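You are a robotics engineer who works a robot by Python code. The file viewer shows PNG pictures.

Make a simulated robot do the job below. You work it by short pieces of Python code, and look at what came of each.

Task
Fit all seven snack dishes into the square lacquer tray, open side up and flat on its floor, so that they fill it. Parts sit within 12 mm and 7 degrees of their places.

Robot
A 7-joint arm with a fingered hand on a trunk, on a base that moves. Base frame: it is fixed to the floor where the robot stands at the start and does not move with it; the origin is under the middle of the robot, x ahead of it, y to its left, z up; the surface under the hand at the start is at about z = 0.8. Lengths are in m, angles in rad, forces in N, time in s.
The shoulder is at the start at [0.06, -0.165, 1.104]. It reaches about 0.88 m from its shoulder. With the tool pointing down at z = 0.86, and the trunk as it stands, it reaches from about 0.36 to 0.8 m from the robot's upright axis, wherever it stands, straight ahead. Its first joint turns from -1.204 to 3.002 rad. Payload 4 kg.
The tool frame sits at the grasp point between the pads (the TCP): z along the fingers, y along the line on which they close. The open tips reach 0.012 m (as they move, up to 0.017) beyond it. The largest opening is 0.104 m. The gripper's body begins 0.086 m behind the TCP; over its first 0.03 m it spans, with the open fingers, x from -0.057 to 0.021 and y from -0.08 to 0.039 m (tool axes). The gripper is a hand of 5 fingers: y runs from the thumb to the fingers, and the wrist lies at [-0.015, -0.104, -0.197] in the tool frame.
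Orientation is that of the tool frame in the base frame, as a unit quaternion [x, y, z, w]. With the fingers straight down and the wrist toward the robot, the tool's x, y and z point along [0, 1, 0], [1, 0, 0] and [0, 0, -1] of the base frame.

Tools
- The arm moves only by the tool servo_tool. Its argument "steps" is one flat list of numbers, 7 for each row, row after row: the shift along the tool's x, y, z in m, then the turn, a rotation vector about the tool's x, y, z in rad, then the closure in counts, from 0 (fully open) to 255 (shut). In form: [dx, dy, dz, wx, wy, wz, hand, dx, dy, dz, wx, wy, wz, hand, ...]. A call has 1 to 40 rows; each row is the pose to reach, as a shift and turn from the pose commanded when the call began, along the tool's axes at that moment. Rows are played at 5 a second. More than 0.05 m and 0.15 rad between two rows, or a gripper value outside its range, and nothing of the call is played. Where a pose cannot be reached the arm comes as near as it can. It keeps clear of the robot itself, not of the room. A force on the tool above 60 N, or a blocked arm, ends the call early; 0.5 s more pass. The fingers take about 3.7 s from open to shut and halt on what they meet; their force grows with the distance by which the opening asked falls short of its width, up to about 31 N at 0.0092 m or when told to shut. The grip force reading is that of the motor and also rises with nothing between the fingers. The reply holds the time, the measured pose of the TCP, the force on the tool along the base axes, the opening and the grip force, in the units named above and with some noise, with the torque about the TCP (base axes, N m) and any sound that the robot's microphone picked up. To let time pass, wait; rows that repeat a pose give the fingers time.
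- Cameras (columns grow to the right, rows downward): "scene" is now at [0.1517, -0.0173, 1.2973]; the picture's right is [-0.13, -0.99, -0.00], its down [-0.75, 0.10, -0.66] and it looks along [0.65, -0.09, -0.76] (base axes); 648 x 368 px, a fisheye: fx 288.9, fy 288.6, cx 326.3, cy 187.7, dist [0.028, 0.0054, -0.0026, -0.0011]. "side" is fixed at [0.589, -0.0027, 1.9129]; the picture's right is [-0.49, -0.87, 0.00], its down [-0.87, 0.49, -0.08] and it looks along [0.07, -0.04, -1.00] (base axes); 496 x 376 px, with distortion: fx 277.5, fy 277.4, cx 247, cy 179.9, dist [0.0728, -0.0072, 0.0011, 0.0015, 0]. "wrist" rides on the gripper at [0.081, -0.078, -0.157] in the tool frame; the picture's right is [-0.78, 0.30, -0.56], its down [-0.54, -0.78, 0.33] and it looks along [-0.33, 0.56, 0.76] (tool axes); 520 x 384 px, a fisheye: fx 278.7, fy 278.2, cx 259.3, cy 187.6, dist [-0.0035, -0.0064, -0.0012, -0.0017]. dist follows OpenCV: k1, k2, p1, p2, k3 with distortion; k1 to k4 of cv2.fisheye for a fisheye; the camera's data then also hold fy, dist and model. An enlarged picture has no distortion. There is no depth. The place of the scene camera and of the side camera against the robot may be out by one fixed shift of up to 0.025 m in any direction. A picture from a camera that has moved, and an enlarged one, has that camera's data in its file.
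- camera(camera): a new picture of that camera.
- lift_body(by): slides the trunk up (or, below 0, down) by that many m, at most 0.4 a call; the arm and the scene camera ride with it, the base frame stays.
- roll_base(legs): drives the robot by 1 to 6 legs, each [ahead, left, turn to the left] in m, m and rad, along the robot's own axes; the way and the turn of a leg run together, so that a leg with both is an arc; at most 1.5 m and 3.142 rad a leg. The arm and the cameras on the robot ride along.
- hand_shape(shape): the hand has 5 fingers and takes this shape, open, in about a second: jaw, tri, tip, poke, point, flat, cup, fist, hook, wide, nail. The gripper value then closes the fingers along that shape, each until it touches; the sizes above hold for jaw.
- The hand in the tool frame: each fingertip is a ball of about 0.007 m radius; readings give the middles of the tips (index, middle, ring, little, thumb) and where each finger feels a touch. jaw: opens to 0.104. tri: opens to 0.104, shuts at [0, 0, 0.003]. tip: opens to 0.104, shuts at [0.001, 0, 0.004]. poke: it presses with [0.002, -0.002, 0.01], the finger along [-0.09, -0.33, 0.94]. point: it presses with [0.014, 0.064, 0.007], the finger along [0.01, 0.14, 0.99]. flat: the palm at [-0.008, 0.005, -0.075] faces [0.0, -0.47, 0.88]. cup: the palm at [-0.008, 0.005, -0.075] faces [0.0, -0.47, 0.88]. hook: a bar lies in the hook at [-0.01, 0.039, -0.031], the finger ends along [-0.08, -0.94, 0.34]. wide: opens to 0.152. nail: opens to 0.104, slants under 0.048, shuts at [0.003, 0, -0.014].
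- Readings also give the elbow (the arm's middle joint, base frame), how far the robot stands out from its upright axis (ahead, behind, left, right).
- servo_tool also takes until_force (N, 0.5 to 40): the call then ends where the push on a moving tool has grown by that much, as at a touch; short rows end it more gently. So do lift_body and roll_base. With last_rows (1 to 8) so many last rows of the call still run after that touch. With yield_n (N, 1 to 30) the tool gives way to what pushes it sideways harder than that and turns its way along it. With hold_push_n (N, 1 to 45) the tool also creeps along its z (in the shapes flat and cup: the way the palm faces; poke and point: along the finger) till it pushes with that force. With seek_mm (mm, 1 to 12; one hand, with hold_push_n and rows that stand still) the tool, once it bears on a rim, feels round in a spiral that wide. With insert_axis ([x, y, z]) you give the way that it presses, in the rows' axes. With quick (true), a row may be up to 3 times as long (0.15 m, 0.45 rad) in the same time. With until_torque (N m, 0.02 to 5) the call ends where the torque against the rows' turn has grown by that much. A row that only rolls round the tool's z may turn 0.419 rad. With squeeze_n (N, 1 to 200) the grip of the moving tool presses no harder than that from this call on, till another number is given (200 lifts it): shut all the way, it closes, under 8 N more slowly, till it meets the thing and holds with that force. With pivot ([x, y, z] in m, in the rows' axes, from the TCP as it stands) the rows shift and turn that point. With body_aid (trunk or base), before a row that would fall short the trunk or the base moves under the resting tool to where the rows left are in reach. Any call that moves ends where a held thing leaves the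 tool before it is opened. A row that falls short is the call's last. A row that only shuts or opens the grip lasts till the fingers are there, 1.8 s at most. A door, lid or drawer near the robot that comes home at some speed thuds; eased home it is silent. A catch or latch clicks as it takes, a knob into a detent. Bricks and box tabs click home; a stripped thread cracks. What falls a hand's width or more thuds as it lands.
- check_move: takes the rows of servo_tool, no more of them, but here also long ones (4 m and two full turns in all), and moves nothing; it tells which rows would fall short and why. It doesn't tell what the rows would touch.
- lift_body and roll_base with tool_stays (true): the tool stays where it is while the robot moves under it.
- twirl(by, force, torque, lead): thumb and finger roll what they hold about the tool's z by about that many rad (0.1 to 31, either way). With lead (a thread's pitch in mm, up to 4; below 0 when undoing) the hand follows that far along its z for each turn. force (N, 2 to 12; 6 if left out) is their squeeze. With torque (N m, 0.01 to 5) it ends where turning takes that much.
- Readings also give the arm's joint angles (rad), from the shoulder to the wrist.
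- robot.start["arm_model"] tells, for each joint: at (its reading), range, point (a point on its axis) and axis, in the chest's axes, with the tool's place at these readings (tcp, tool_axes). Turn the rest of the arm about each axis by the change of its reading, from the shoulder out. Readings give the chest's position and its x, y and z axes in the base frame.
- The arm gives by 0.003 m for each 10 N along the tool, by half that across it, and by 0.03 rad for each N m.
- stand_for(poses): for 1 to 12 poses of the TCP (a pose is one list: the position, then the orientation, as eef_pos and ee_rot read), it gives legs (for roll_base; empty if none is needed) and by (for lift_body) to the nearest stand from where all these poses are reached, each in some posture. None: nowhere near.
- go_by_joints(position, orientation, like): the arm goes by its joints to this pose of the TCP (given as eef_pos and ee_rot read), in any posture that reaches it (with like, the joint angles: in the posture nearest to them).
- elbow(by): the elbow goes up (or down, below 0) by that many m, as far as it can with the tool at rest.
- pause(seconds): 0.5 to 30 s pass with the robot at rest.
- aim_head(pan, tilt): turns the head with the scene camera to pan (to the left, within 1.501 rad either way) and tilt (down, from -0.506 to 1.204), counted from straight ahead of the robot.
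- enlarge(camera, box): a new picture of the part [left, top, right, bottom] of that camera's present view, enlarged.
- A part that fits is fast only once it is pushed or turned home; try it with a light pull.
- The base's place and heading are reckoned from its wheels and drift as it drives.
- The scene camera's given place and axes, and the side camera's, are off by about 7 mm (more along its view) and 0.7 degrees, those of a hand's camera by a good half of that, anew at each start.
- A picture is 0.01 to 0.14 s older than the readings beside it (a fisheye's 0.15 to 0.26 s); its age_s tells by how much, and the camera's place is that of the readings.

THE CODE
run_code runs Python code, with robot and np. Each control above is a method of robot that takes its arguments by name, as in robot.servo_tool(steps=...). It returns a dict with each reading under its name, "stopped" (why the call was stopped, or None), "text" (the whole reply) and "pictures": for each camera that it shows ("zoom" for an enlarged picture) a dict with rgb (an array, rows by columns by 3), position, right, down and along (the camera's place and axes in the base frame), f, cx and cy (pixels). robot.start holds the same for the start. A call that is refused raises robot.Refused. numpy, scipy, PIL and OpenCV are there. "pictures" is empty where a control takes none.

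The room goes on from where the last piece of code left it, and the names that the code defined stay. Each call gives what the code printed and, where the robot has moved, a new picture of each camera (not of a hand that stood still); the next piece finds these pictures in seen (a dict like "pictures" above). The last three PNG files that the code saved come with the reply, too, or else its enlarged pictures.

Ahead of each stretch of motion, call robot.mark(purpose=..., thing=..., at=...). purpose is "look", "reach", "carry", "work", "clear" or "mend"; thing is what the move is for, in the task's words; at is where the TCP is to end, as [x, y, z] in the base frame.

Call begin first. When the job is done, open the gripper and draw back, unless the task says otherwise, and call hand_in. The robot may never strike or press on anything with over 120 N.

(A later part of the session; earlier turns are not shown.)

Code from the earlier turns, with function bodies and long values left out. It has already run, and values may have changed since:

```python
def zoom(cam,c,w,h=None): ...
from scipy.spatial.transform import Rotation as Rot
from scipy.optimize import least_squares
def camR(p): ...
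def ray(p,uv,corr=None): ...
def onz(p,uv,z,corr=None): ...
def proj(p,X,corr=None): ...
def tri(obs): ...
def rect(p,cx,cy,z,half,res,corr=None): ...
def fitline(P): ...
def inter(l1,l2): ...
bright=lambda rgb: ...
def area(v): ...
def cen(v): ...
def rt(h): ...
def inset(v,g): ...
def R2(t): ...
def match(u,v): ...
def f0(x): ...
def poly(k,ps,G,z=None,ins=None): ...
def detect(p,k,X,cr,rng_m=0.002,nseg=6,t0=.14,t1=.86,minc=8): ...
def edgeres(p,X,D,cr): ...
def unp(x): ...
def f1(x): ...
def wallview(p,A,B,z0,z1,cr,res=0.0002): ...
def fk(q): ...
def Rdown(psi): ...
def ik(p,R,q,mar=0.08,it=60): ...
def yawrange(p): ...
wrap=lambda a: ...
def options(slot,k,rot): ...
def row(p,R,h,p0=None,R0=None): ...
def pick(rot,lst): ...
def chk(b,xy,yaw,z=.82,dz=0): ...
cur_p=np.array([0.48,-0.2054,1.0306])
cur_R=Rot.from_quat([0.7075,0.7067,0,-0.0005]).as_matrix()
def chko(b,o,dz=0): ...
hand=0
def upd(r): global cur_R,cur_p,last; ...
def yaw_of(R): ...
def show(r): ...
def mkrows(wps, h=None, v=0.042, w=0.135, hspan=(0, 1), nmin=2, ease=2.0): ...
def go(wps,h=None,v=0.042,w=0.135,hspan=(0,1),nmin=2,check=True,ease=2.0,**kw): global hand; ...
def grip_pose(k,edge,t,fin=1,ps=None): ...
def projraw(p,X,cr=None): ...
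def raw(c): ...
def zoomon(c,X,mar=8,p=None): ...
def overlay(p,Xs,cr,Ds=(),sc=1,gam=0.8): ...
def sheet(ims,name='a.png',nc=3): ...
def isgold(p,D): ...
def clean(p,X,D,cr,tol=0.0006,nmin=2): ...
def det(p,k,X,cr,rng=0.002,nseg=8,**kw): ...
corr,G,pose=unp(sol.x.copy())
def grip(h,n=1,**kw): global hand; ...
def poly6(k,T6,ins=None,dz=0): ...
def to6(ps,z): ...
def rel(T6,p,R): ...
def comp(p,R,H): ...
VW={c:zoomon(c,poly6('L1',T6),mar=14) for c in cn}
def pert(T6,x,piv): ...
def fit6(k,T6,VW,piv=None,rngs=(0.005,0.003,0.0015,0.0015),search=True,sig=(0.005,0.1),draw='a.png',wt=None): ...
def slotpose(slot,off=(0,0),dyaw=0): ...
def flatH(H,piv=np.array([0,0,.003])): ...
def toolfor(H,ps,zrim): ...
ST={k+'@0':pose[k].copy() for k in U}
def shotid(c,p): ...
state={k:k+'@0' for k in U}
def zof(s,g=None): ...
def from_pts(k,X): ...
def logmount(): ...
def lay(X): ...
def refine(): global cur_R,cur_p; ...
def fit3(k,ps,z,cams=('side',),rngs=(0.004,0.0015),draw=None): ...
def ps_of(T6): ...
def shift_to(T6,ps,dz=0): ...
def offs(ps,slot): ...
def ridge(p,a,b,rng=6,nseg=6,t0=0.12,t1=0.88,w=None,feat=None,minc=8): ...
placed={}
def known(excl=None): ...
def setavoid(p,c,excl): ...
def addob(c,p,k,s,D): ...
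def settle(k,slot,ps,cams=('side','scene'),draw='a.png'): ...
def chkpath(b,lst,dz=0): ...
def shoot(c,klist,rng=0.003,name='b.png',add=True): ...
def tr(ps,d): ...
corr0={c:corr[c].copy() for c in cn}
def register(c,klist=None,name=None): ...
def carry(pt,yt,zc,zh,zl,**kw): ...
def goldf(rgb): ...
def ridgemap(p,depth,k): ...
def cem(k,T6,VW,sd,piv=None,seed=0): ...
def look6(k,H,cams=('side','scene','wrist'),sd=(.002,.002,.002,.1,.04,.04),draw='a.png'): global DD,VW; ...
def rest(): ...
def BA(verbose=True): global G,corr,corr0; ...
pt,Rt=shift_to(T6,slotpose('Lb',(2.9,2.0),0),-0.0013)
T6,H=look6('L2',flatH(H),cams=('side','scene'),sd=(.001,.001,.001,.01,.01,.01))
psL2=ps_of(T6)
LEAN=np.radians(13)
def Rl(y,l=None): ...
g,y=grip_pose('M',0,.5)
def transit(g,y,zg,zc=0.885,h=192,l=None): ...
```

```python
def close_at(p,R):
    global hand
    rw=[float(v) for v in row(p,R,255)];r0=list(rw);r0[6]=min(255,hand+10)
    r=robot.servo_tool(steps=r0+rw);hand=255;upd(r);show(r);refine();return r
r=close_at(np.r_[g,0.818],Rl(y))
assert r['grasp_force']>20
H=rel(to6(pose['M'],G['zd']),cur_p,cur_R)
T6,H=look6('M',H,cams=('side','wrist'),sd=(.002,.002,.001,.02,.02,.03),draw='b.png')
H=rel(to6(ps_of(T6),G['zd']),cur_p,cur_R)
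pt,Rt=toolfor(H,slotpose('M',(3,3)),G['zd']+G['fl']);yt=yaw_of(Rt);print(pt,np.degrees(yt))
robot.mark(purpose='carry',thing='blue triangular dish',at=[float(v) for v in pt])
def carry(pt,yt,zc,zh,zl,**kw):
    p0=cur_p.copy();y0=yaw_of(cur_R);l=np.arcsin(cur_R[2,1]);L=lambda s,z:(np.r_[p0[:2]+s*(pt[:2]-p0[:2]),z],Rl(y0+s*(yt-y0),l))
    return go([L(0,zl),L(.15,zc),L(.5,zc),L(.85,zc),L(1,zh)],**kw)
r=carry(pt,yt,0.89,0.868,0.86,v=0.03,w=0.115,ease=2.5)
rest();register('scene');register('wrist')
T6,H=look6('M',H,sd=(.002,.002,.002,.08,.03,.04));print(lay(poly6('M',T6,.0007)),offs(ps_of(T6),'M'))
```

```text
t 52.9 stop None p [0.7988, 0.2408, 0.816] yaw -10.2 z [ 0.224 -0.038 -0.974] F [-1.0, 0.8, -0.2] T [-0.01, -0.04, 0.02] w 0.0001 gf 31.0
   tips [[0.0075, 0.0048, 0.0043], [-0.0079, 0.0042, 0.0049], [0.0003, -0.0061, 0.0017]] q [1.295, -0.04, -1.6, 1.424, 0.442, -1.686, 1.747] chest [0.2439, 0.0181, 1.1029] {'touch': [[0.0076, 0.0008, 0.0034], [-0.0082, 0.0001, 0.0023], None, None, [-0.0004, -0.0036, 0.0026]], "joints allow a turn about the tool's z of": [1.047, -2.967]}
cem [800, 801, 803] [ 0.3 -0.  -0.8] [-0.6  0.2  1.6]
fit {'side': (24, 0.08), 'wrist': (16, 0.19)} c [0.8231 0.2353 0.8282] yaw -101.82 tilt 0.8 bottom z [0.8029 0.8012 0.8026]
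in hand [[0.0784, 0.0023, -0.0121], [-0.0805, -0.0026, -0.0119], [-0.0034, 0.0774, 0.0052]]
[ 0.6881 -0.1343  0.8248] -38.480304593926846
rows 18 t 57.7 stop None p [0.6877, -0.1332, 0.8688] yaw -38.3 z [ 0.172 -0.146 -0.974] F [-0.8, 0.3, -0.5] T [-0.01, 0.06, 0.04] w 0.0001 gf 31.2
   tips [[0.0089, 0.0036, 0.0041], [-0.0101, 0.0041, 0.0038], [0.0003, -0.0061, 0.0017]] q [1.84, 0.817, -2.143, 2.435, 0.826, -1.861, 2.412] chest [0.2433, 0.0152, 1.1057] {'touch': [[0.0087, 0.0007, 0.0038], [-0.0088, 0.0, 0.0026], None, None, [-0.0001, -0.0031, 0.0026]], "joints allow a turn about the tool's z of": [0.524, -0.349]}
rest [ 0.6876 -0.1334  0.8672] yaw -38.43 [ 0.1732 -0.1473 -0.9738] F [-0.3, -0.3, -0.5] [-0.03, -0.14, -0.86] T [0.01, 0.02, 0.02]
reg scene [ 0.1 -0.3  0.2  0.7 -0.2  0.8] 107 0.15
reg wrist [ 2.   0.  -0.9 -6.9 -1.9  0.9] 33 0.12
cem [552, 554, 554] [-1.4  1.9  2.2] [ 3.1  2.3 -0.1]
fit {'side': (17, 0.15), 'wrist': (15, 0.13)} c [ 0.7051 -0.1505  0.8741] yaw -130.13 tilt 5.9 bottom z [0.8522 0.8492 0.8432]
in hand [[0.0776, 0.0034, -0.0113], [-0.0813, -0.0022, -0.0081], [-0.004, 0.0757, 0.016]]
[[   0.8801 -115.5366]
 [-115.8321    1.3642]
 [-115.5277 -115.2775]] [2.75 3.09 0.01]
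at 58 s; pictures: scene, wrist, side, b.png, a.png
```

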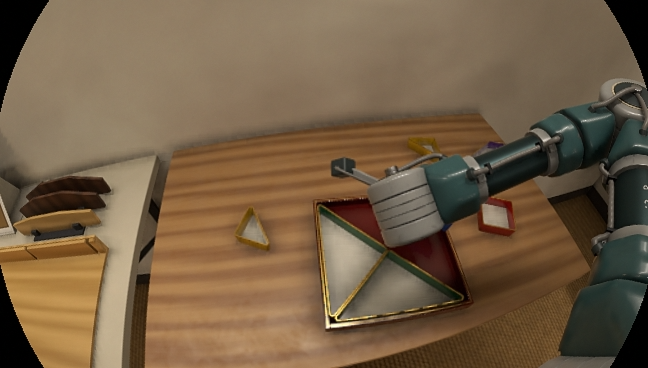

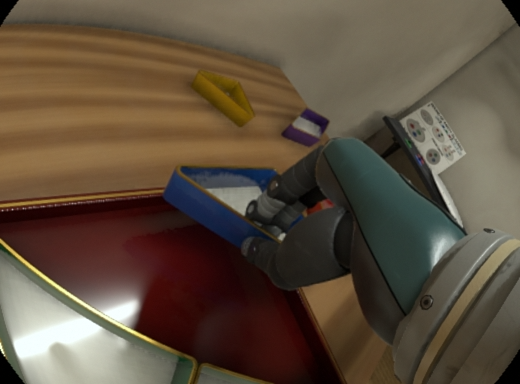

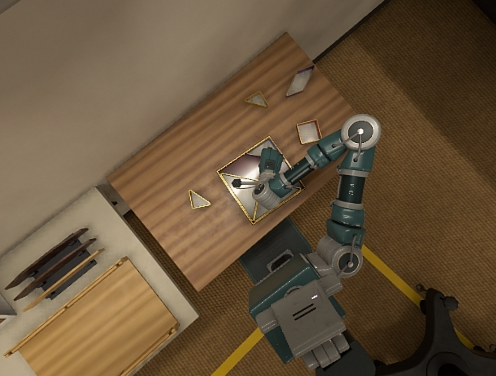

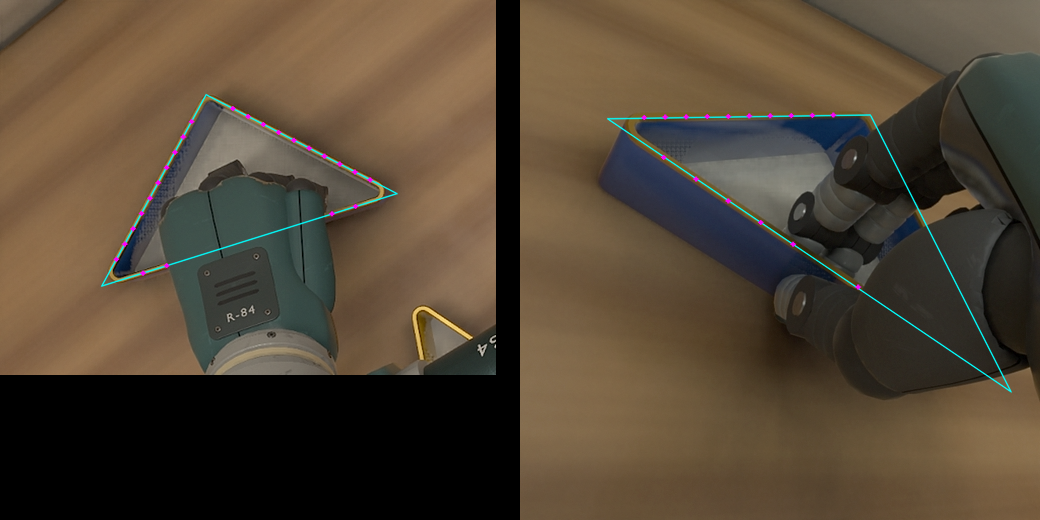

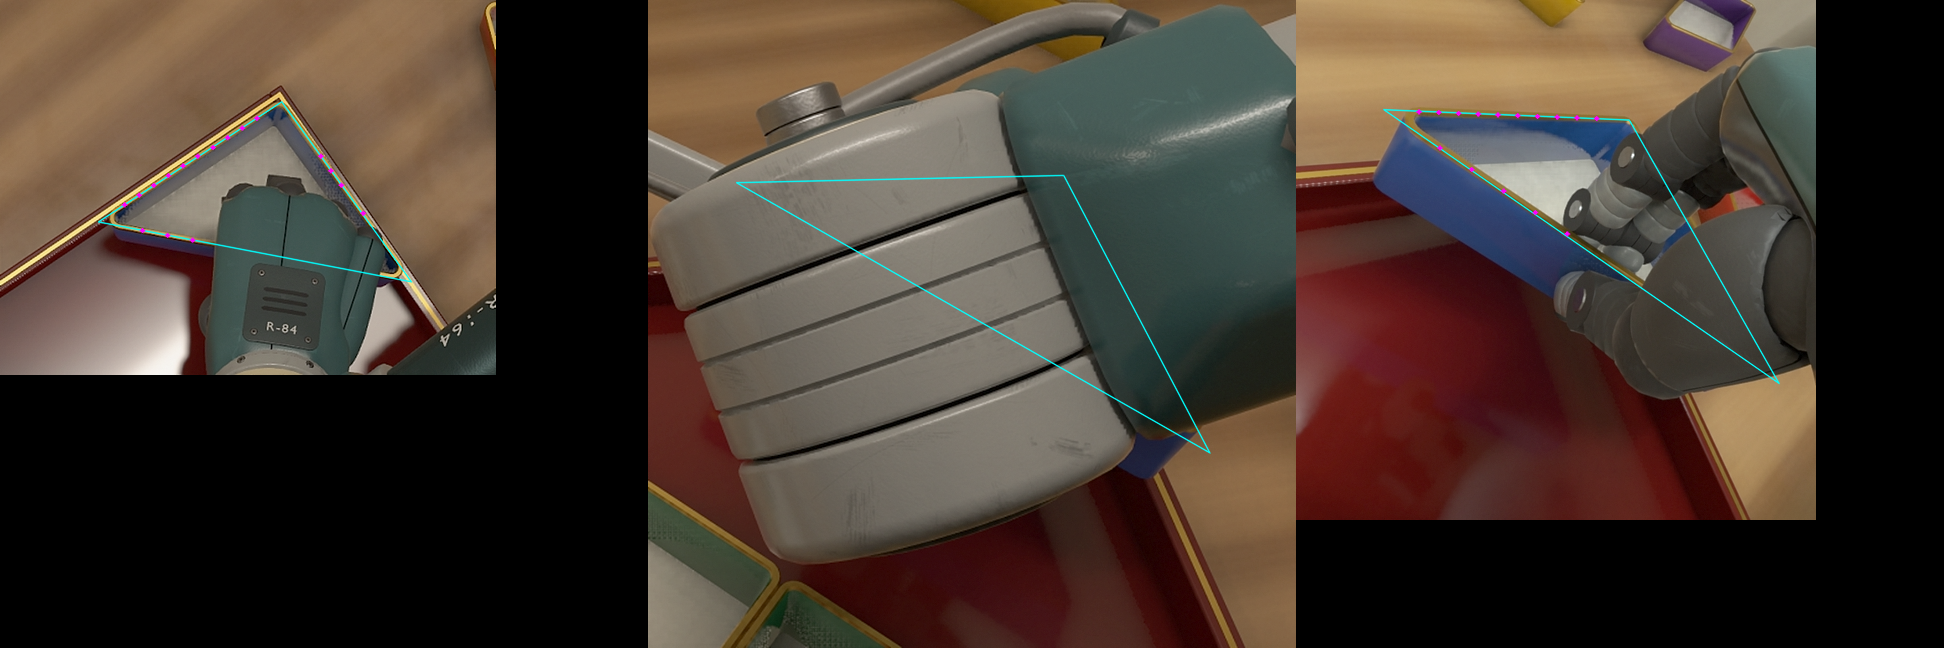

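```python
def level(T6):
    piv=cur_p+cur_R@[0,0,.003];n=T6[1][:,2];ax=np.cross(n,[0,0,1.]);return pert(T6,np.r_[0,0,0,ax/np.linalg.norm(ax)*np.arcsin(np.linalg.norm(ax))],piv)
Tl=level(T6);ZR=G['zd']+G['fl'];print(offs(ps_of(Tl),'M'),cur_p[2]+ZR-Tl[0][2])
p1,R1=shift_to(Tl,slotpose('M',(2.5,2.5)));p2,R2_=shift_to(Tl,slotpose('M',(-1.7,-1.7)));p1[2]=0.828;p2[2]=0.8252
r=go([(p1,R1),(p2,R2_)],v=0.005,w=0.02,until_force=6)
rest();print('cmd',p2);register('wrist')
T6,H=look6('M',rel(level(comp(cur_p,cur_R,H)),cur_p,cur_R),cams=('side','wrist'),sd=(.0015,.0015,.0015,.03,.02,.02));print(lay(poly6('M',T6,.0007)),offs(ps_of(T6),'M'))
_=fit3('tray',pose['tray'],G['zt'])
```

```text
[3.69 3.72 0.01] 0.8248494420762609
rows 12 t 61.2 stop None p [0.6934, -0.1394, 0.8265] yaw -38.3 z [ 0.174 -0.15  -0.973] F [-1.4, 2.0, -1.0] T [-0.01, -0.01, -0.04] w 0.0001 gf 31.2
   tips [[0.008, 0.0045, 0.004], [-0.0081, 0.0034, 0.0039], [-0.0002, -0.0088, 0.0019]] q [1.759, 0.806, -2.218, 2.379, 0.709, -1.808, 2.443] chest [0.2423, 0.0152, 1.1038] {'touch': [[0.0083, -0.0002, 0.0034], [-0.008, -0.001, 0.0034], None, None, [-0.0001, -0.0029, 0.0027]], "joints allow a turn about the tool's z of": [0.698, -5.236]}
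rest [ 0.6943 -0.139   0.8263] yaw -38.36 [ 0.1744 -0.1463 -0.9738] F [-2.6, 1.3, -0.5] [-1.93, 2.38, -0.29] T [-0.04, -0.03, -0.03]
cmd [ 0.6935 -0.1383  0.8252]
reg wrist [ 0.4  1.2 -0.4 -5.3  2.9 -1.7] 33 0.13
cem [769, 772, 771] [ 0.1 -0.2  0.3] [-0.2  0.1 -0.2]
fit {'side': (21, 0.11), 'wrist': (17, 0.12)} c [ 0.7104 -0.1552  0.8343] yaw -129.71 tilt 2.7 bottom z [0.8096 0.8092 0.806 ]
in hand [[0.0774, 0.0007, -0.01], [-0.0816, -0.0032, -0.0094], [-0.0039, 0.0752, 0.0119]]
[[  -3.7871 -119.7528]
 [-121.4737   -3.7869]
 [-120.5443 -120.5574]] [-2.36 -1.79  0.43]
tray {'side': (28, 0.17)} moved mm [0.2 0.4] deg 0.09
at 62 s; pictures: scene, wrist, side, a.png
```

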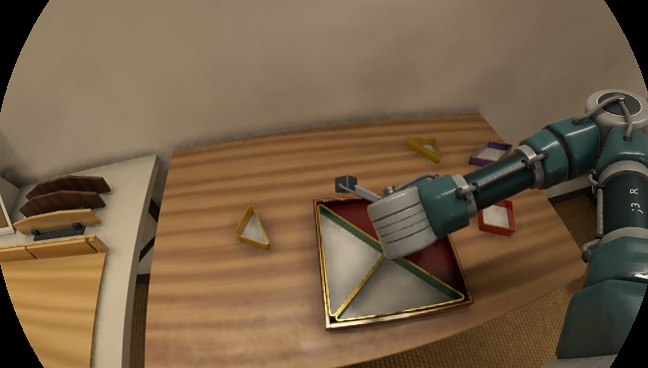

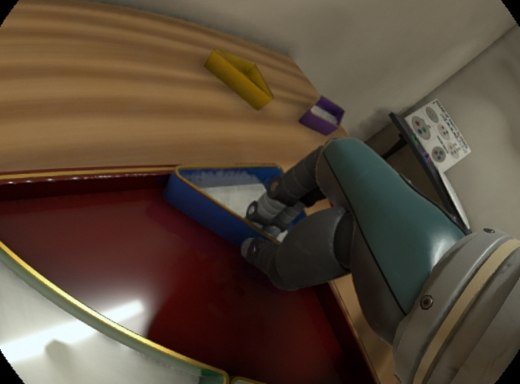

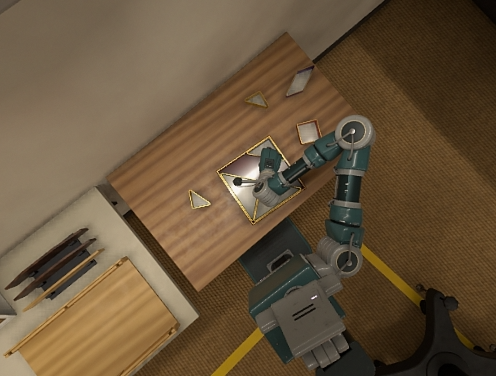

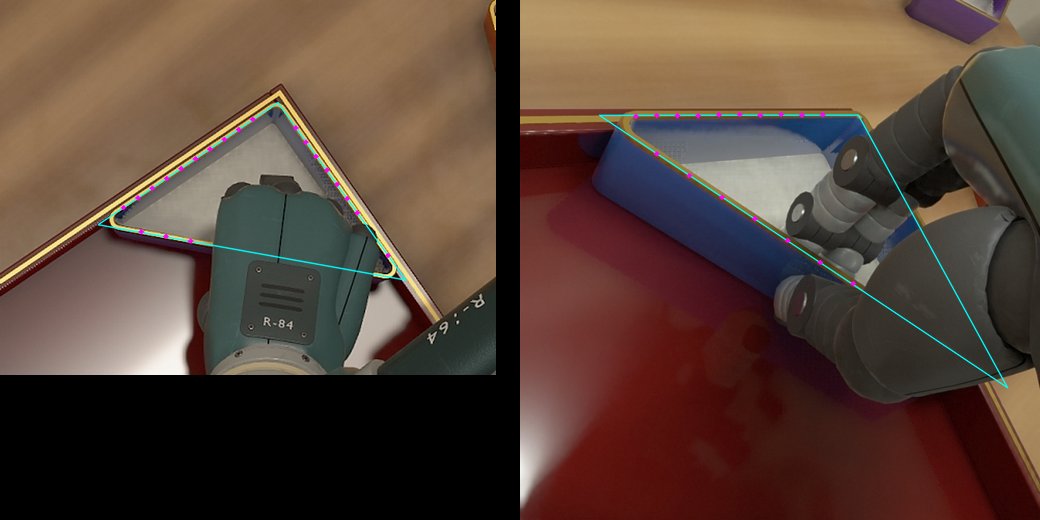

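```python
def pin(uv,x0):
    o,d=ray(VW['wrist'],uv,corr0['wrist']);o=cur_R.T@(o-cur_p);d=cur_R.T@d[0];return o+d*(x0-o[0])/d[0]
print('thumb IP',pin((280,302),.009),'index DIP',pin((280,214),.017),'index PIP',pin((329,160),.018))
psM=ps_of(T6)
g,y=grip_pose('P',0,.45);print(g,np.degrees(y))
robot.mark(purpose='clear',thing='blue triangular dish',at=[float(cur_p[0]),float(cur_p[1]),0.866])
r=grip(205)
robot.mark(purpose='reach',thing='purple parallelogram dish',at=[float(g[0]),float(g[1]),0.8185])
refine()
r=transit(g,y,0.821,h=198)
refine();print('err',cur_p-np.r_[g,.821])
corr['wrist']=corr0['wrist'].copy()
def survey(cams=('side','scene'),new=None,draw='b.png'):
    if new: placed[new[0]]=new[1];n=sum(s.startswith(new[0]+'@') for s in ST);state[new[0]]=f'{new[0]}@{n}';ST[state[new[0]]]=pose[new[0]]=new[2].copy()
    corr['side']=corr0['side'].copy();ims=[]
    for rep in range(2):
        cs=('side',) if rep==0 else cams
        if rep==1 and 'scene' in cams: register('scene')
        ims=[]
        for k in ['tray']+list(placed):
            z=zof(state[k]);ps=pose[k].copy();ps0=ps.copy();V_={c:setavoid(zoomon(c,poly(k,ps,G,z=z),mar=6),c,k) for c in cs}
            for rg in ((.002,.0012) if rep==0 else (.0012,)):
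                D_={c:det(p,k,poly(k,ps,G,z=z),corr[c],rg,nseg=10,minc=5,t0=.1,t1=.9) for c,p in V_.items()}
                f=lambda x:np.concatenate([edgeres(V_[c],poly(k,x,G,z=z),D,corr[c])/.0003 for c,D in D_.items() if len(D)]+[(x-ps0)/[.002,.002,.02]])
                s_=least_squares(f,ps,loss='soft_l1',x_scale=[.001,.001,.01]);ps=s_.x
            n=sum(s.startswith(k+'@') for s in ST);state[k]=f'{k}@{n}';ST[state[k]]=pose[k]=ps
            if rep: print(k,{c:len(D) for c,D in D_.items()},round(float(np.median(np.abs(s_.fun)))*.3,2),offs(ps,placed[k]) if k!='tray' else ((ps-ST['tray@0'])*[1000,1000,57.3]).round(2))
    X=poly('tray',pose['tray'],G)
    if draw: sheet([overlay(zoomon(c,X,mar=5),known(),corr[c]) for c in ('side','scene')],draw)
survey(new=('M','M',psM))
```

```text
thumb IP [ 0.009  -0.016  -0.0151] index DIP [ 0.017   0.0092 -0.0121] index PIP [ 0.018   0.0203 -0.0325]
[ 0.88  -0.446] 35.392703283070794
t 63.2 stop None p [0.6934, -0.1404, 0.8271] yaw -38.5 z [ 0.175 -0.147 -0.974] F [0.8, 1.2, 0.9] T [0.02, -0.04, -0.03] w 0.0222 gf 0.1
   tips [[0.009, 0.0174, 0.0039], [-0.0081, 0.0176, 0.0039], [0.0, -0.0187, 0.0027]] q [1.761, 0.808, -2.218, 2.379, 0.709, -1.808, 2.443] chest [0.2427, 0.0148, 1.1038] {'mean force': [-0.57, 0.5, -0.04], "joints allow a turn about the tool's z of": [0.698, -5.236]}
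rows 20 t 67.7 stop None p [0.8799, -0.4437, 0.8211] yaw 35.5 z [ 0.185  0.133 -0.974] F [-0.1, 0.1, 0.1] T [0.01, 0.01, 0.02] w 0.0235 gf 0.1
   tips [[0.0091, 0.018, 0.003], [-0.0085, 0.0177, 0.0044], [0.0, -0.0187, 0.0027]] q [1.421, 1.267, -1.766, 0.92, 2.639, -0.845, -1.342] chest [0.2418, 0.0131, 1.104] {"joints allow a turn about the tool's z of": [0.524, -0.349]}
err [ 0.0006  0.0009 -0.0006]
reg scene [ 0.4 -0.8  0.7 -1.3 -1.   0.4] 132 0.17
tray {'side': 36, 'scene': 33} 0.14 [0.1  0.23 0.06]
L1 {'side': 30, 'scene': 30} 0.14 [ 1.84  2.53 -0.16]
L2 {'side': 29, 'scene': 30} 0.07 [2.4  2.07 0.09]
M {'side': 30, 'scene': 10} 0.09 [-2.21 -1.44 -0.04]
at 68 s; pictures: scene, wrist, side, b.png
```

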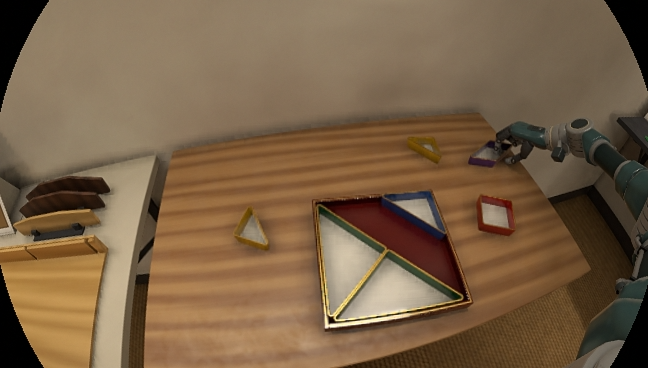

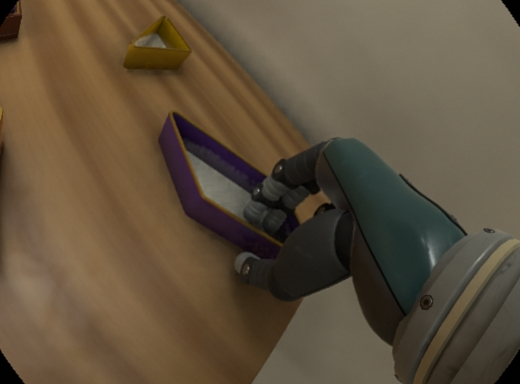

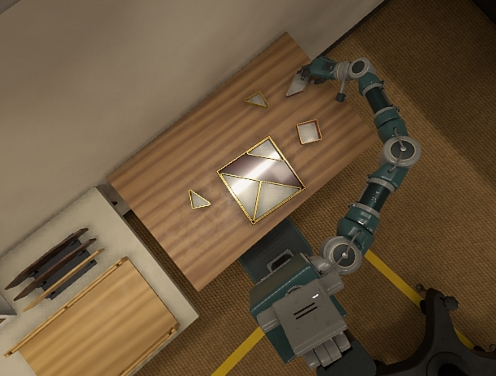

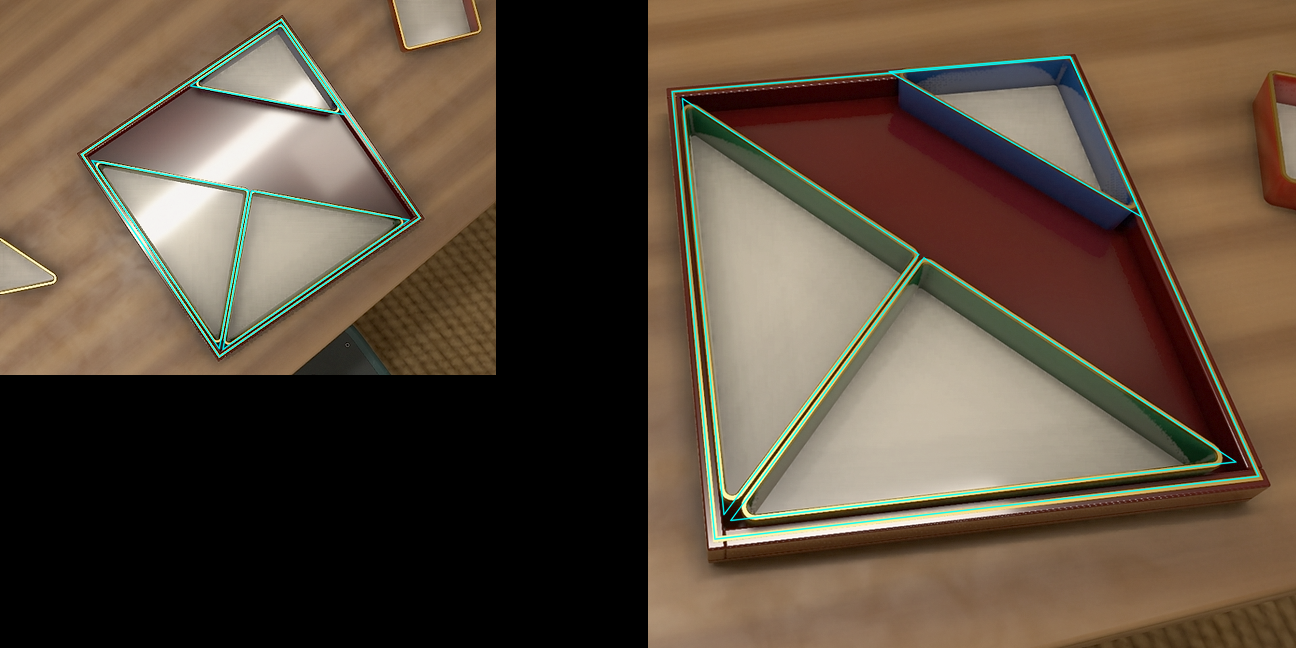

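```python
LEAN=np.radians(15)
r=close_at(np.r_[g,0.8185],Rl(y))
assert r['grasp_force']>20
H=rel(to6(pose['P'],G['zd']),cur_p,cur_R)
T6,H=look6('P',H,sd=(.002,.002,.001,.02,.02,.03),draw='b.png')
H=rel(to6(ps_of(T6),G['zd']),cur_p,cur_R)
def slotsym(slot,off,H,yaw_want,dyaw=0):
    n={'Q':4,'P':2}.get(slot,1);c=[slotpose(slot,off,dyaw+i*2*np.pi/n) for i in range(n)]
    return min(c,key=lambda ps:abs(wrap(yaw_of(toolfor(H,ps,ZR)[1])-yaw_want)))
pt,Rt=toolfor(H,slotsym('P',(-3,3.3),H,np.radians(5)),ZR);yt=yaw_of(Rt);print(pt,np.degrees(yt))
robot.mark(purpose='carry',thing='purple parallelogram dish',at=[float(v) for v in pt])
r=carry(pt,yt,0.89,0.866,0.86,v=0.03,w=0.115,ease=2.5)
rest();register('scene');register('wrist')
T6,H=look6('P',H,sd=(.002,.002,.002,.06,.04,.04));print(lay(poly6('P',T6,.0007)),offs(ps_of(T6),'P'),offs(ps_of(level(T6)),'P'))
```

```text
t 70.2 stop None p [0.8788, -0.4442, 0.8181] yaw 35.4 z [ 0.21   0.148 -0.966] F [-0.4, 0.0, -0.4] T [-0.04, -0.01, 0.0] w 0.0 gf 31.4
   tips [[0.0093, 0.0057, 0.0037], [-0.0077, 0.0061, 0.0033], [0.0001, -0.0064, 0.0018]] q [1.391, 1.278, -1.744, 0.925, 2.686, -0.836, -1.384] chest [0.242, 0.013, 1.104] {'touch': [[0.0092, 0.0016, 0.0024], [-0.0082, 0.002, 0.003], None, None, [0.0003, -0.0012, 0.0034]], "joints allow a turn about the tool's z of": [0.524, -0.349]}
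cem [1673, 1664, 1667] [ 0.4  0.5 -1.3] [ 0.1  0.  -0.6]
fit {'side': (26, 0.12), 'scene': (30, 0.15), 'wrist': (20, 0.98)} c [ 0.8892 -0.4124  0.8256] yaw -53.95 tilt 0.1 bottom z [0.7997 0.7997 0.7996 0.7996]
in hand [[0.0485, -0.0001, -0.0081], [-0.0651, 0.0012, -0.0078], [-0.0088, 0.0543, 0.0065], [0.1047, 0.053, 0.0061]]
[ 0.6817 -0.0679  0.8263] 4.25128776172248
Traceback (most recent call last):
  File "code46", line 13, in <module>
    r=carry(pt,yt,0.89,0.866,0.86,v=0.03,w=0.115,ease=2.5)
  File "code43", line 15, in carry
    return go([L(0,zl),L(.15,zc),L(.5,zc),L(.85,zc),L(1,zh)],**kw)
  File "code16", line 32, in go
    if not t.startswith('every row'): raise RuntimeError(t[:500])
                                      ^^^^^^^^^^^^^^^^^^^^^^^^^^^
RuntimeError: would fall short: row 16, 17, 18, 19 (row 16: joint 4 at its end (1 is at the shoulder); short by 0.006 m and 0.0 rad; the last pose is in reach with the trunk moved by 0.05 m; with body_aid the robot looks for a place from which the rows are in reach)
fingertips at the last pose, as now bent (base frame): [[0.686, -0.061, 0.866], [0.687, -0.078, 0.867], [0.66, -0.097, 0.929], [0.658, -0.109, 0.933], [0.675, -0.071, 0.865]]
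at 70 s; pictures: scene, wrist, side, b.png
```

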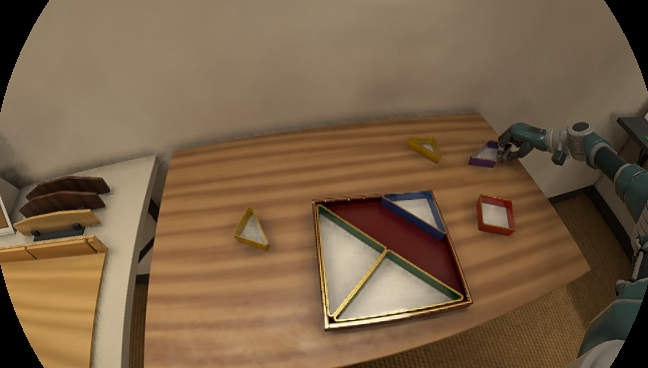

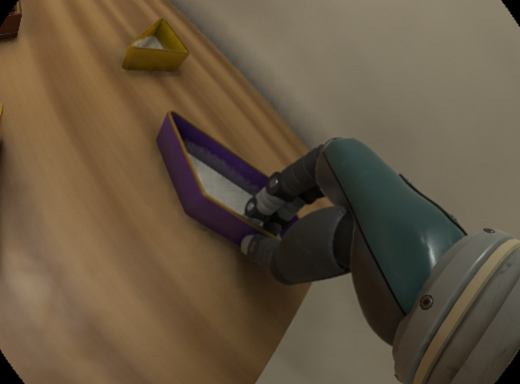

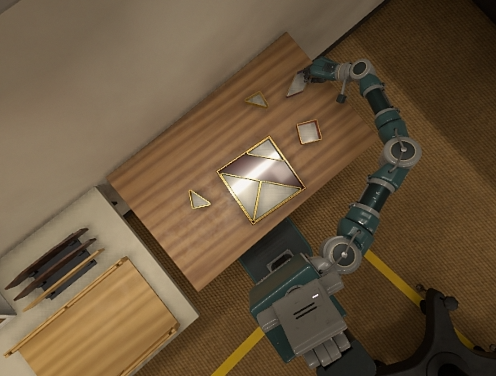

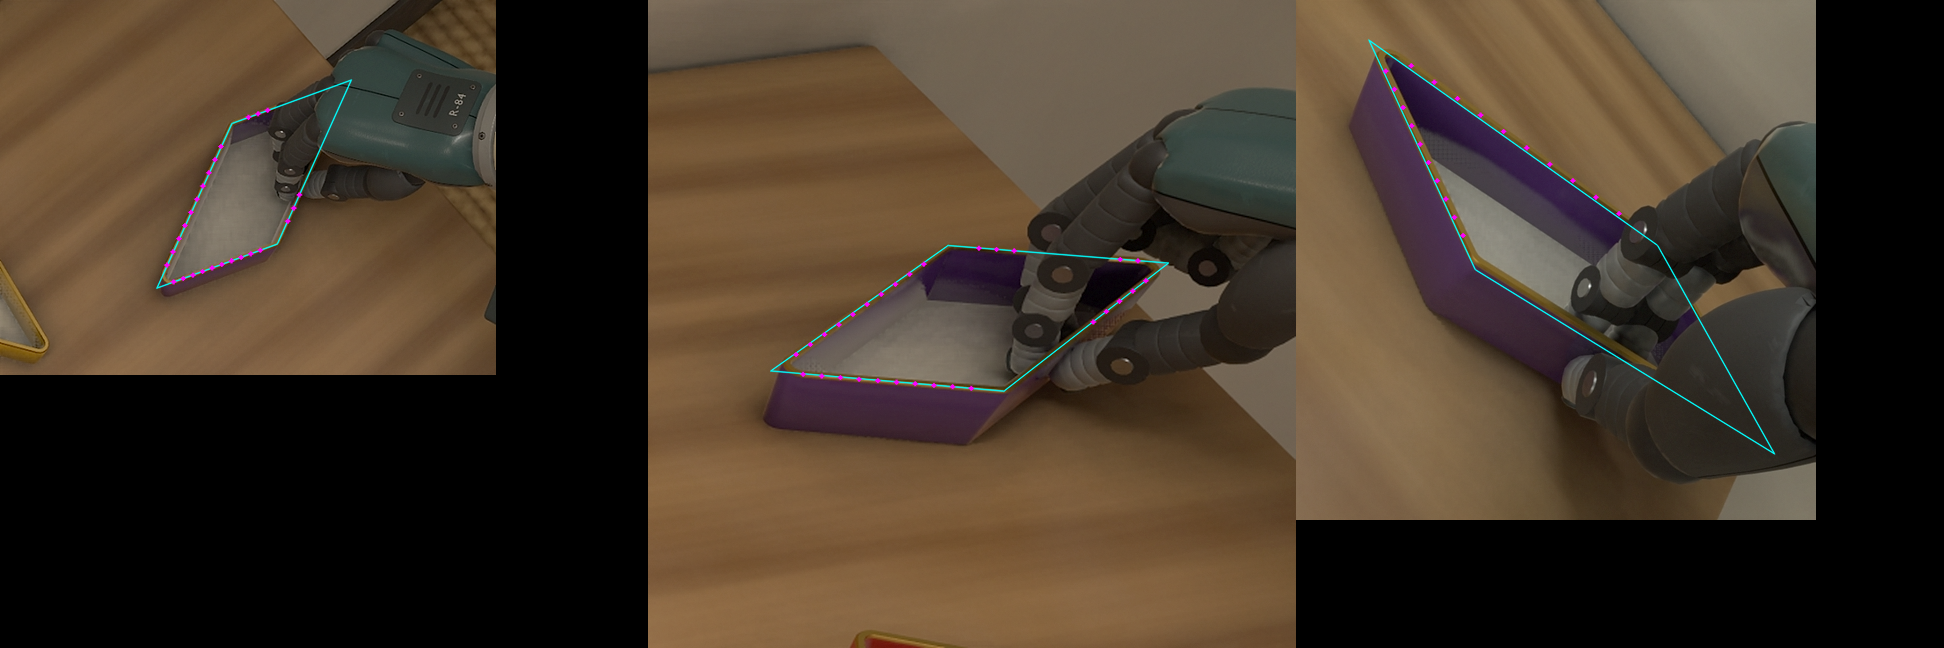

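```python
cp=np.array(last['chest position']);cR=np.array(last['chest axes']).T
tests=[('P',(0.682,-0.068),4.3),('S1',(0.65,0.175),-18),('Sb',(0.64,-0.105),50),('Qs',(0.68,-0.38),74),('Q',(0.59,-0.17),50),('S2',(0.895,-0.21),-44),('Sa',(0.573,-0.205),95)]
def chk2(lst,dz):
    rows=[];pp=cur_p;yy=yaw_of(cur_R)
    for xy,z,yaw in lst:
        p=np.r_[xy,z-dz];y=np.radians(yaw);n=int(abs(y-yy)/1.2)+1
        for i in range(1,n+1): rows+=row(pp+(p-pp)*i/n,Rl(yy+(y-yy)*i/n),255)
        pp=p;yy=y
    return robot.check_move(steps=[float(v) for v in rows])['text'].split('\n')[0][:150]
for dz in (0.06,0.08,0.11,0.14):
    print(dz)
    out=[]
    for nm,xy,yw in tests:
        for z in (0.885,0.82):
            q,ok=ik(cR.T@(np.r_[xy,z-dz]-cp),cR.T@Rl(np.radians(yw)),np.array([1.5,.8,-1.6,2.0,1.3,-1.3,.5]),mar=0.0);out.append((nm,round(float(q[3]),2),ok))
    print(out)
    print('  ',chk2([(tests[0][1],.885,4.3),(tests[0][1],.825,4.3)],dz))
    for a,b in ((1,2),(3,4),(5,6)):
        A,B_=tests[a],tests[b];print('  ',A[0],chk2([(A[1],.88,A[2]),(A[1],.818,A[2]),(A[1],.885,A[2]),(B_[1],.885,B_[2]),(B_[1],.825,B_[2])],dz))
```

```text
0.06
[('P', 2.5, True), ('P', 2.38, True), ('S1', 1.93, True), ('S1', 1.84, True), ('Sb', 2.4, True), ('Sb', 2.29, True), ('Qs', 1.42, True), ('Qs', 1.33, True), ('Q', 2.43, True), ('Q', 2.32, True), ('S2', 1.67, True), ('S2', 1.59, True), ('Sa', 2.06, True), ('Sa', 1.97, True)]
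   every row is in reach
   S1 would fall short: row 4, 5 (row 4: joint 4 at its end (1 is at the shoulder); short by 0.143 m and 0.611 rad; another posture of the arm reaches the l
   Qs every row is in reach
   S2 every row is in reach
0.08
[('P', 2.47, True), ('P', 2.34, True), ('S1', 1.9, True), ('S1', 1.8, True), ('Sb', 2.37, True), ('Sb', 2.25, True), ('Qs', 1.4, True), ('Qs', 1.29, True), ('Q', 2.4, True), ('Q', 2.27, True), ('S2', 1.65, True), ('S2', 1.55, True), ('Sa', 2.04, True), ('Sa', 1.94, True)]
   every row is in reach
   S1 would fall short: row 4 (row 4: joint 4 at its end (1 is at the shoulder); short by 0.122 m and 0.524 rad; another posture of the arm reaches the last
   Qs every row is in reach
   S2 every row is in reach
0.11
[('P', 2.41, True), ('P', 2.26, True), ('S1', 1.86, True), ('S1', 1.74, True), ('Sb', 2.32, True), ('Sb', 2.18, True), ('Qs', 1.36, True), ('Qs', 1.23, True), ('Q', 2.35, True), ('Q', 2.21, True), ('S2', 1.61, True), ('S2', 1.49, True), ('Sa', 2.0, True), ('Sa', 1.88, True)]
   every row is in reach
   S1 every row is in reach
   Qs every row is in reach
   S2 every row is in reach
0.14
[('P', 2.35, True), ('P', 2.19, True), ('S1', 1.81, True), ('S1', 1.68, True), ('Sb', 2.26, True), ('Sb', 2.1, True), ('Qs', 1.3, True), ('Qs', 1.15, True), ('Q', 2.29, True), ('Q', 2.13, True), ('S2', 1.56, True), ('S2', 1.42, True), ('Sa', 1.95, True), ('Sa', 1.81, True)]
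   every row is in reach
   S1 every row is in reach
   Qs every row is in reach
   S2 every row is in reach
at 70 s; pictures: scene, wrist, side
```

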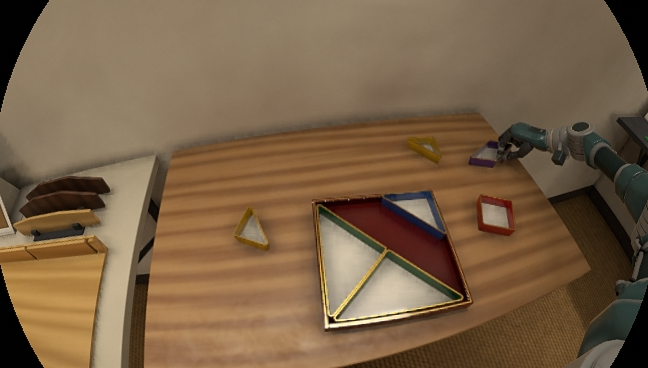

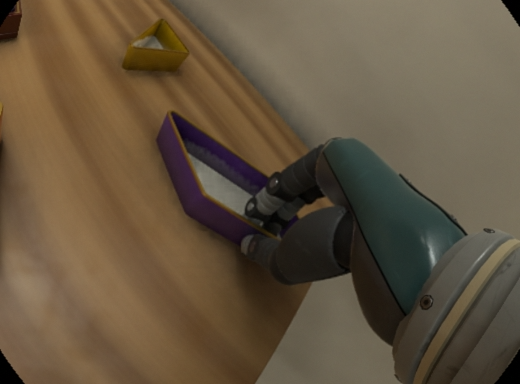

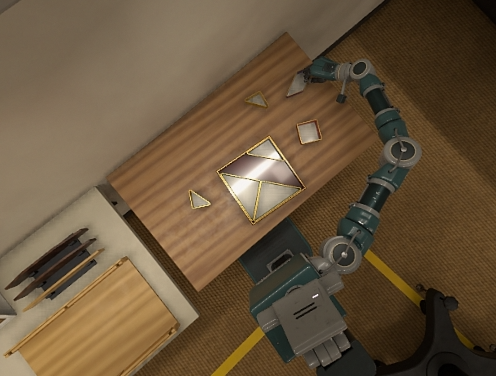

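```python
robot.mark(purpose='carry',thing='purple parallelogram dish',at=[float(v) for v in pt])
r=robot.lift_body(by=0.125);upd(r);show(r);refine()
assert r['grasp_force']>20 and r.get('touch')
p0=cur_p.copy();y0=yaw_of(cur_R);L=lambda s,z:(np.r_[p0[:2]+s*(pt[:2]-p0[:2]),z],Rl(y0+s*(yt-y0)))
r=go([L(.5,0.91),L(.88,0.885),L(1,0.866)],v=0.032,w=0.115,ease=2.5)
rest();register('scene');register('wrist')
T6,H=look6('P',H,sd=(.002,.002,.002,.06,.04,.04));print(lay(poly6('P',T6,.0007)),offs(ps_of(T6),'P'),offs(ps_of(level(T6)),'P'))
```

```text
t 72.2 stop None p [0.8795, -0.4455, 0.9421] yaw 35.4 z [ 0.21   0.148 -0.966] F [1.1, -0.6, -1.8] T [-0.04, 0.01, -0.03] w 0.0 gf 30.7
   tips [[0.0082, 0.0063, 0.0041], [-0.0077, 0.0061, 0.0033], [0.0001, -0.0064, 0.0018]] q [1.365, 1.279, -1.707, 0.923, 2.667, -0.841, -1.377] chest [0.243, 0.0116, 1.2291] {'touch': [[0.0088, 0.0017, 0.0032], [-0.0084, 0.0015, 0.0035], None, None, [-0.0001, -0.0016, 0.0031]]}
rows 15 t 76.5 stop None p [0.6805, -0.0666, 0.8694] yaw 4.7 z [ 0.259  0.026 -0.966] F [-0.2, 0.4, -1.9] T [-0.03, 0.04, 0.05] w 0.0 gf 31.6
   tips [[0.0082, 0.0063, 0.0041], [-0.009, 0.0059, 0.0033], [0.0001, -0.0064, 0.0018]] q [1.073, 1.021, -1.841, 2.358, -0.065, -1.358, 1.751] chest [0.2421, 0.0142, 1.2276] {'touch': [[0.0077, 0.0019, 0.003], [-0.0089, 0.0019, 0.003], None, None, [-0.0004, -0.0025, 0.0037]], "joints allow a turn about the tool's z of": [0.873, -1.222]}
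rest [ 0.68   -0.0661  0.8694] yaw 4.71 [ 0.2563  0.0261 -0.9662] F [-1.1, -0.2, -1.1] [0.05, -0.08, -0.74] T [-0.01, 0.02, 0.01]
reg scene [-0.2 -0.1  0.1  0.1 -0.5 -1.1] 89 0.1
reg wrist [ 1.2  1.1  0.6 -0.8 -4.7  2.3] 58 0.26
cem [1329, 1329, 1329] [ 0.6  0.4 -1.5] [ 3.4 -1.   2. ]
fit {'side': (24, 0.04), 'scene': (22, 0.09), 'wrist': (25, 0.11)} c [ 0.7066 -0.045   0.8756] yaw -86.81 tilt 2.8 bottom z [0.8506 0.8516 0.8487 0.8477]
in hand [[0.0485, 0.0031, -0.0064], [-0.065, 0.0005, -0.0088], [-0.0109, 0.0548, 0.0092], [0.1026, 0.0573, 0.0116]]
[[  58.2716  -58.5858]
 [ -58.9099  -55.0623]
 [  -2.503  -114.9296]
 [ 114.6785 -118.4532]] [-1.92  2.66 -1.74] [-2.    3.12 -1.74]
at 77 s; pictures: scene, wrist, side, a.png
```

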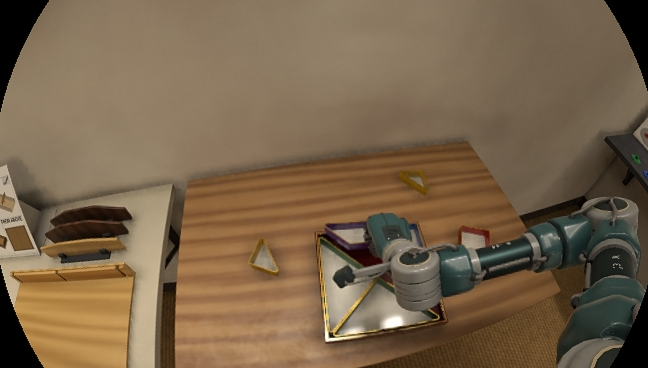

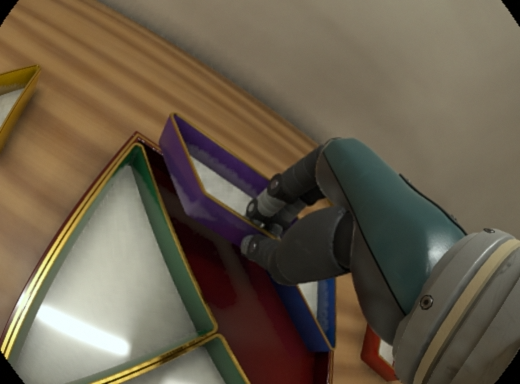

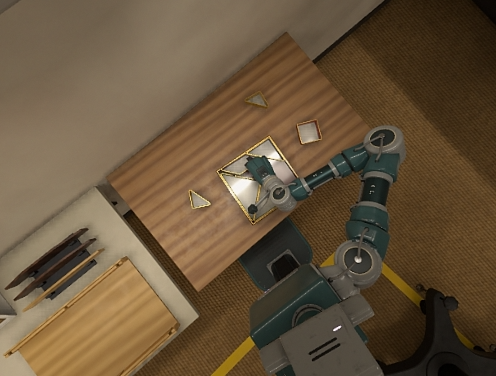

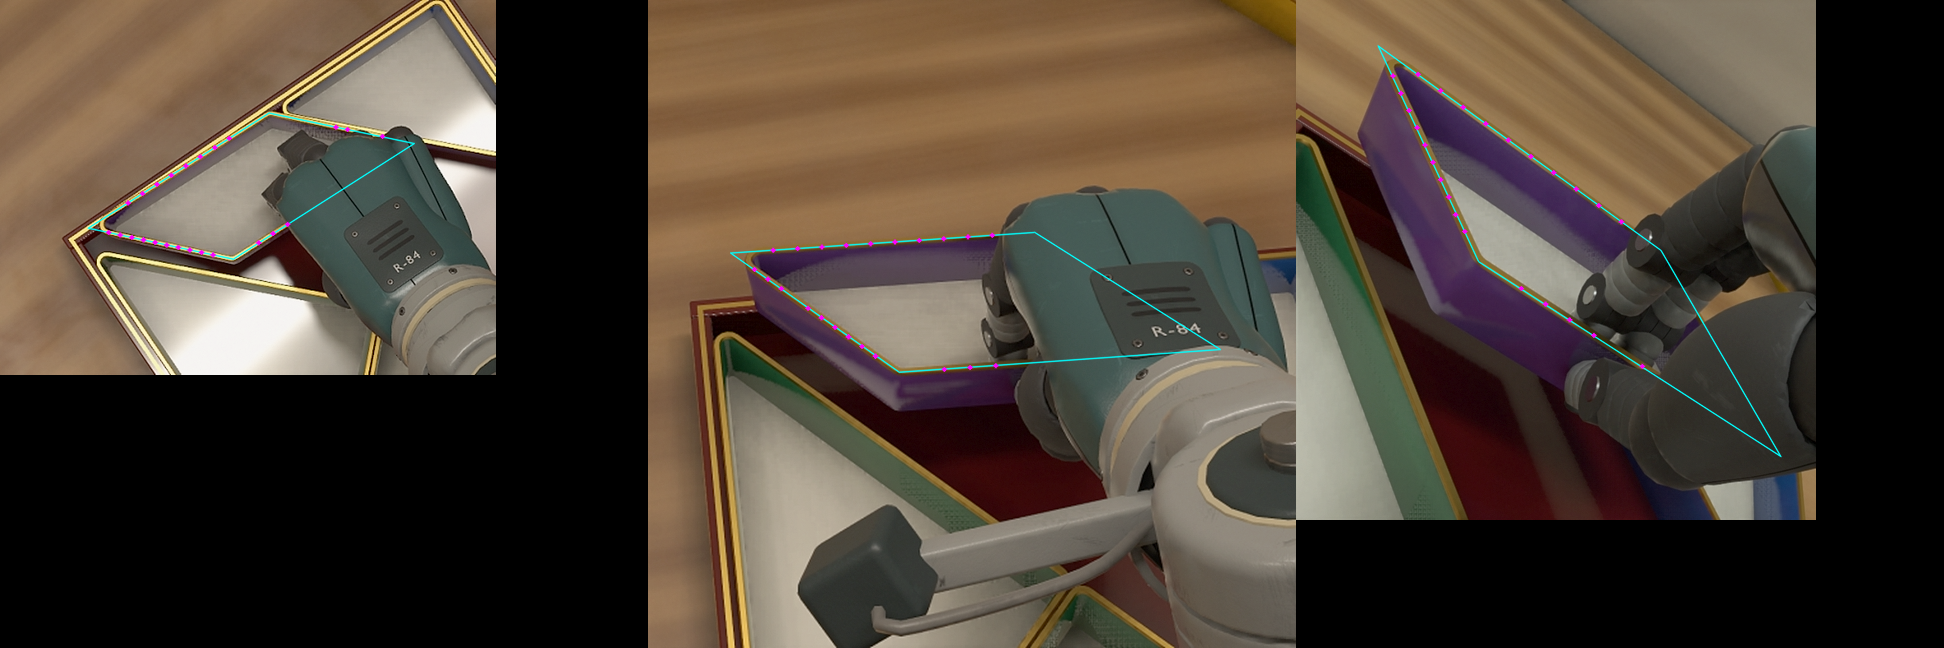

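```python
def near_sym(T,slot,off,dyaw=0):
    ps=slotpose(slot,off,dyaw);per={'Q':np.pi/2,'P':np.pi}.get(slot,2*np.pi);a=ps_of(T)[2];ps[2]=a+(ps[2]-a+per/2)%per-per/2;return ps
def setdown(k,slot,o1,o2,dz=0.0003):
    global T6,H
    Tl=level(T6);zf=cur_p[2]+ZR-Tl[0][2]
    p1,R1=shift_to(Tl,near_sym(Tl,slot,o1));p2,Rb=shift_to(Tl,near_sym(Tl,slot,o2));p2[2]=zf+dz
    r=go([(np.r_[p1[:2],zf+0.032],R1),(np.r_[p1[:2],zf+0.003],R1),(p2,Rb)],v=0.005,w=0.02,until_force=5)
    rest();print('cmd',p2);register('scene');register('wrist')
    T6,H=look6(k,rel(level(comp(cur_p,cur_R,H)),cur_p,cur_R),sd=(.0015,.0015,.0015,.03,.02,.02));print(lay(poly6(k,T6,.0007)),offs(ps_of(T6),slot))
setdown('P','P',(-2.2,2.5),(2.0,-1.7))
```

```text
rows 11 t 79.6 stop None p [0.6871, -0.0637, 0.8257] yaw 5.8 z [ 0.257  0.03  -0.966] F [-1.9, -1.2, -0.1] T [-0.05, 0.04, -0.02] w 0.0 gf 31.2
   tips [[0.0086, 0.0037, 0.0037], [-0.0086, 0.0051, 0.0028], [-0.0001, -0.0075, 0.0023]] q [1.012, 0.976, -1.876, 2.232, -0.155, -1.274, 1.799] chest [0.2416, 0.0137, 1.2299] {'touch': [[0.0092, 0.0, 0.0027], [-0.0086, 0.0014, 0.0022], None, None, [0.0004, -0.0026, 0.0029]], "joints allow a turn about the tool's z of": [1.396, -1.396]}
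rest [ 0.6866 -0.0635  0.8264] yaw 6.01 [ 0.2567  0.0329 -0.9659] F [-3.5, -1.0, 1.5] [-3.62, -0.85, 1.3] T [-0.05, 0.03, -0.02]
cmd [ 0.6851 -0.0625  0.8268]
reg scene [-0.1 -0.1 -0.   0.2 -0.5 -0.3] 93 0.14
reg wrist [ 0.4  1.5 -0.  -0.5 -1.7  1.4] 32 0.18
cem [781, 772, 766] [ 2.7 -0.  -0.4] [-2.3  0.3 -0.7]
fit {'side': (28, 0.07), 'scene': (13, 0.04), 'wrist': (24, 0.07)} c [ 0.7102 -0.0413  0.834 ] yaw -84.24 tilt 0.1 bottom z [0.808  0.8081 0.8081 0.8079]
in hand [[0.0488, 0.0001, -0.0075], [-0.0648, -0.0003, -0.0085], [-0.0095, 0.0536, 0.0063], [0.1041, 0.054, 0.0073]]
[[  60.3643  -61.0821]
 [ -56.863   -62.7921]
 [   2.1897 -120.1467]
 [ 119.417  -118.4367]] [ 1.47 -1.2   0.84]
at 80 s; pictures: scene, wrist, side, a.png
```

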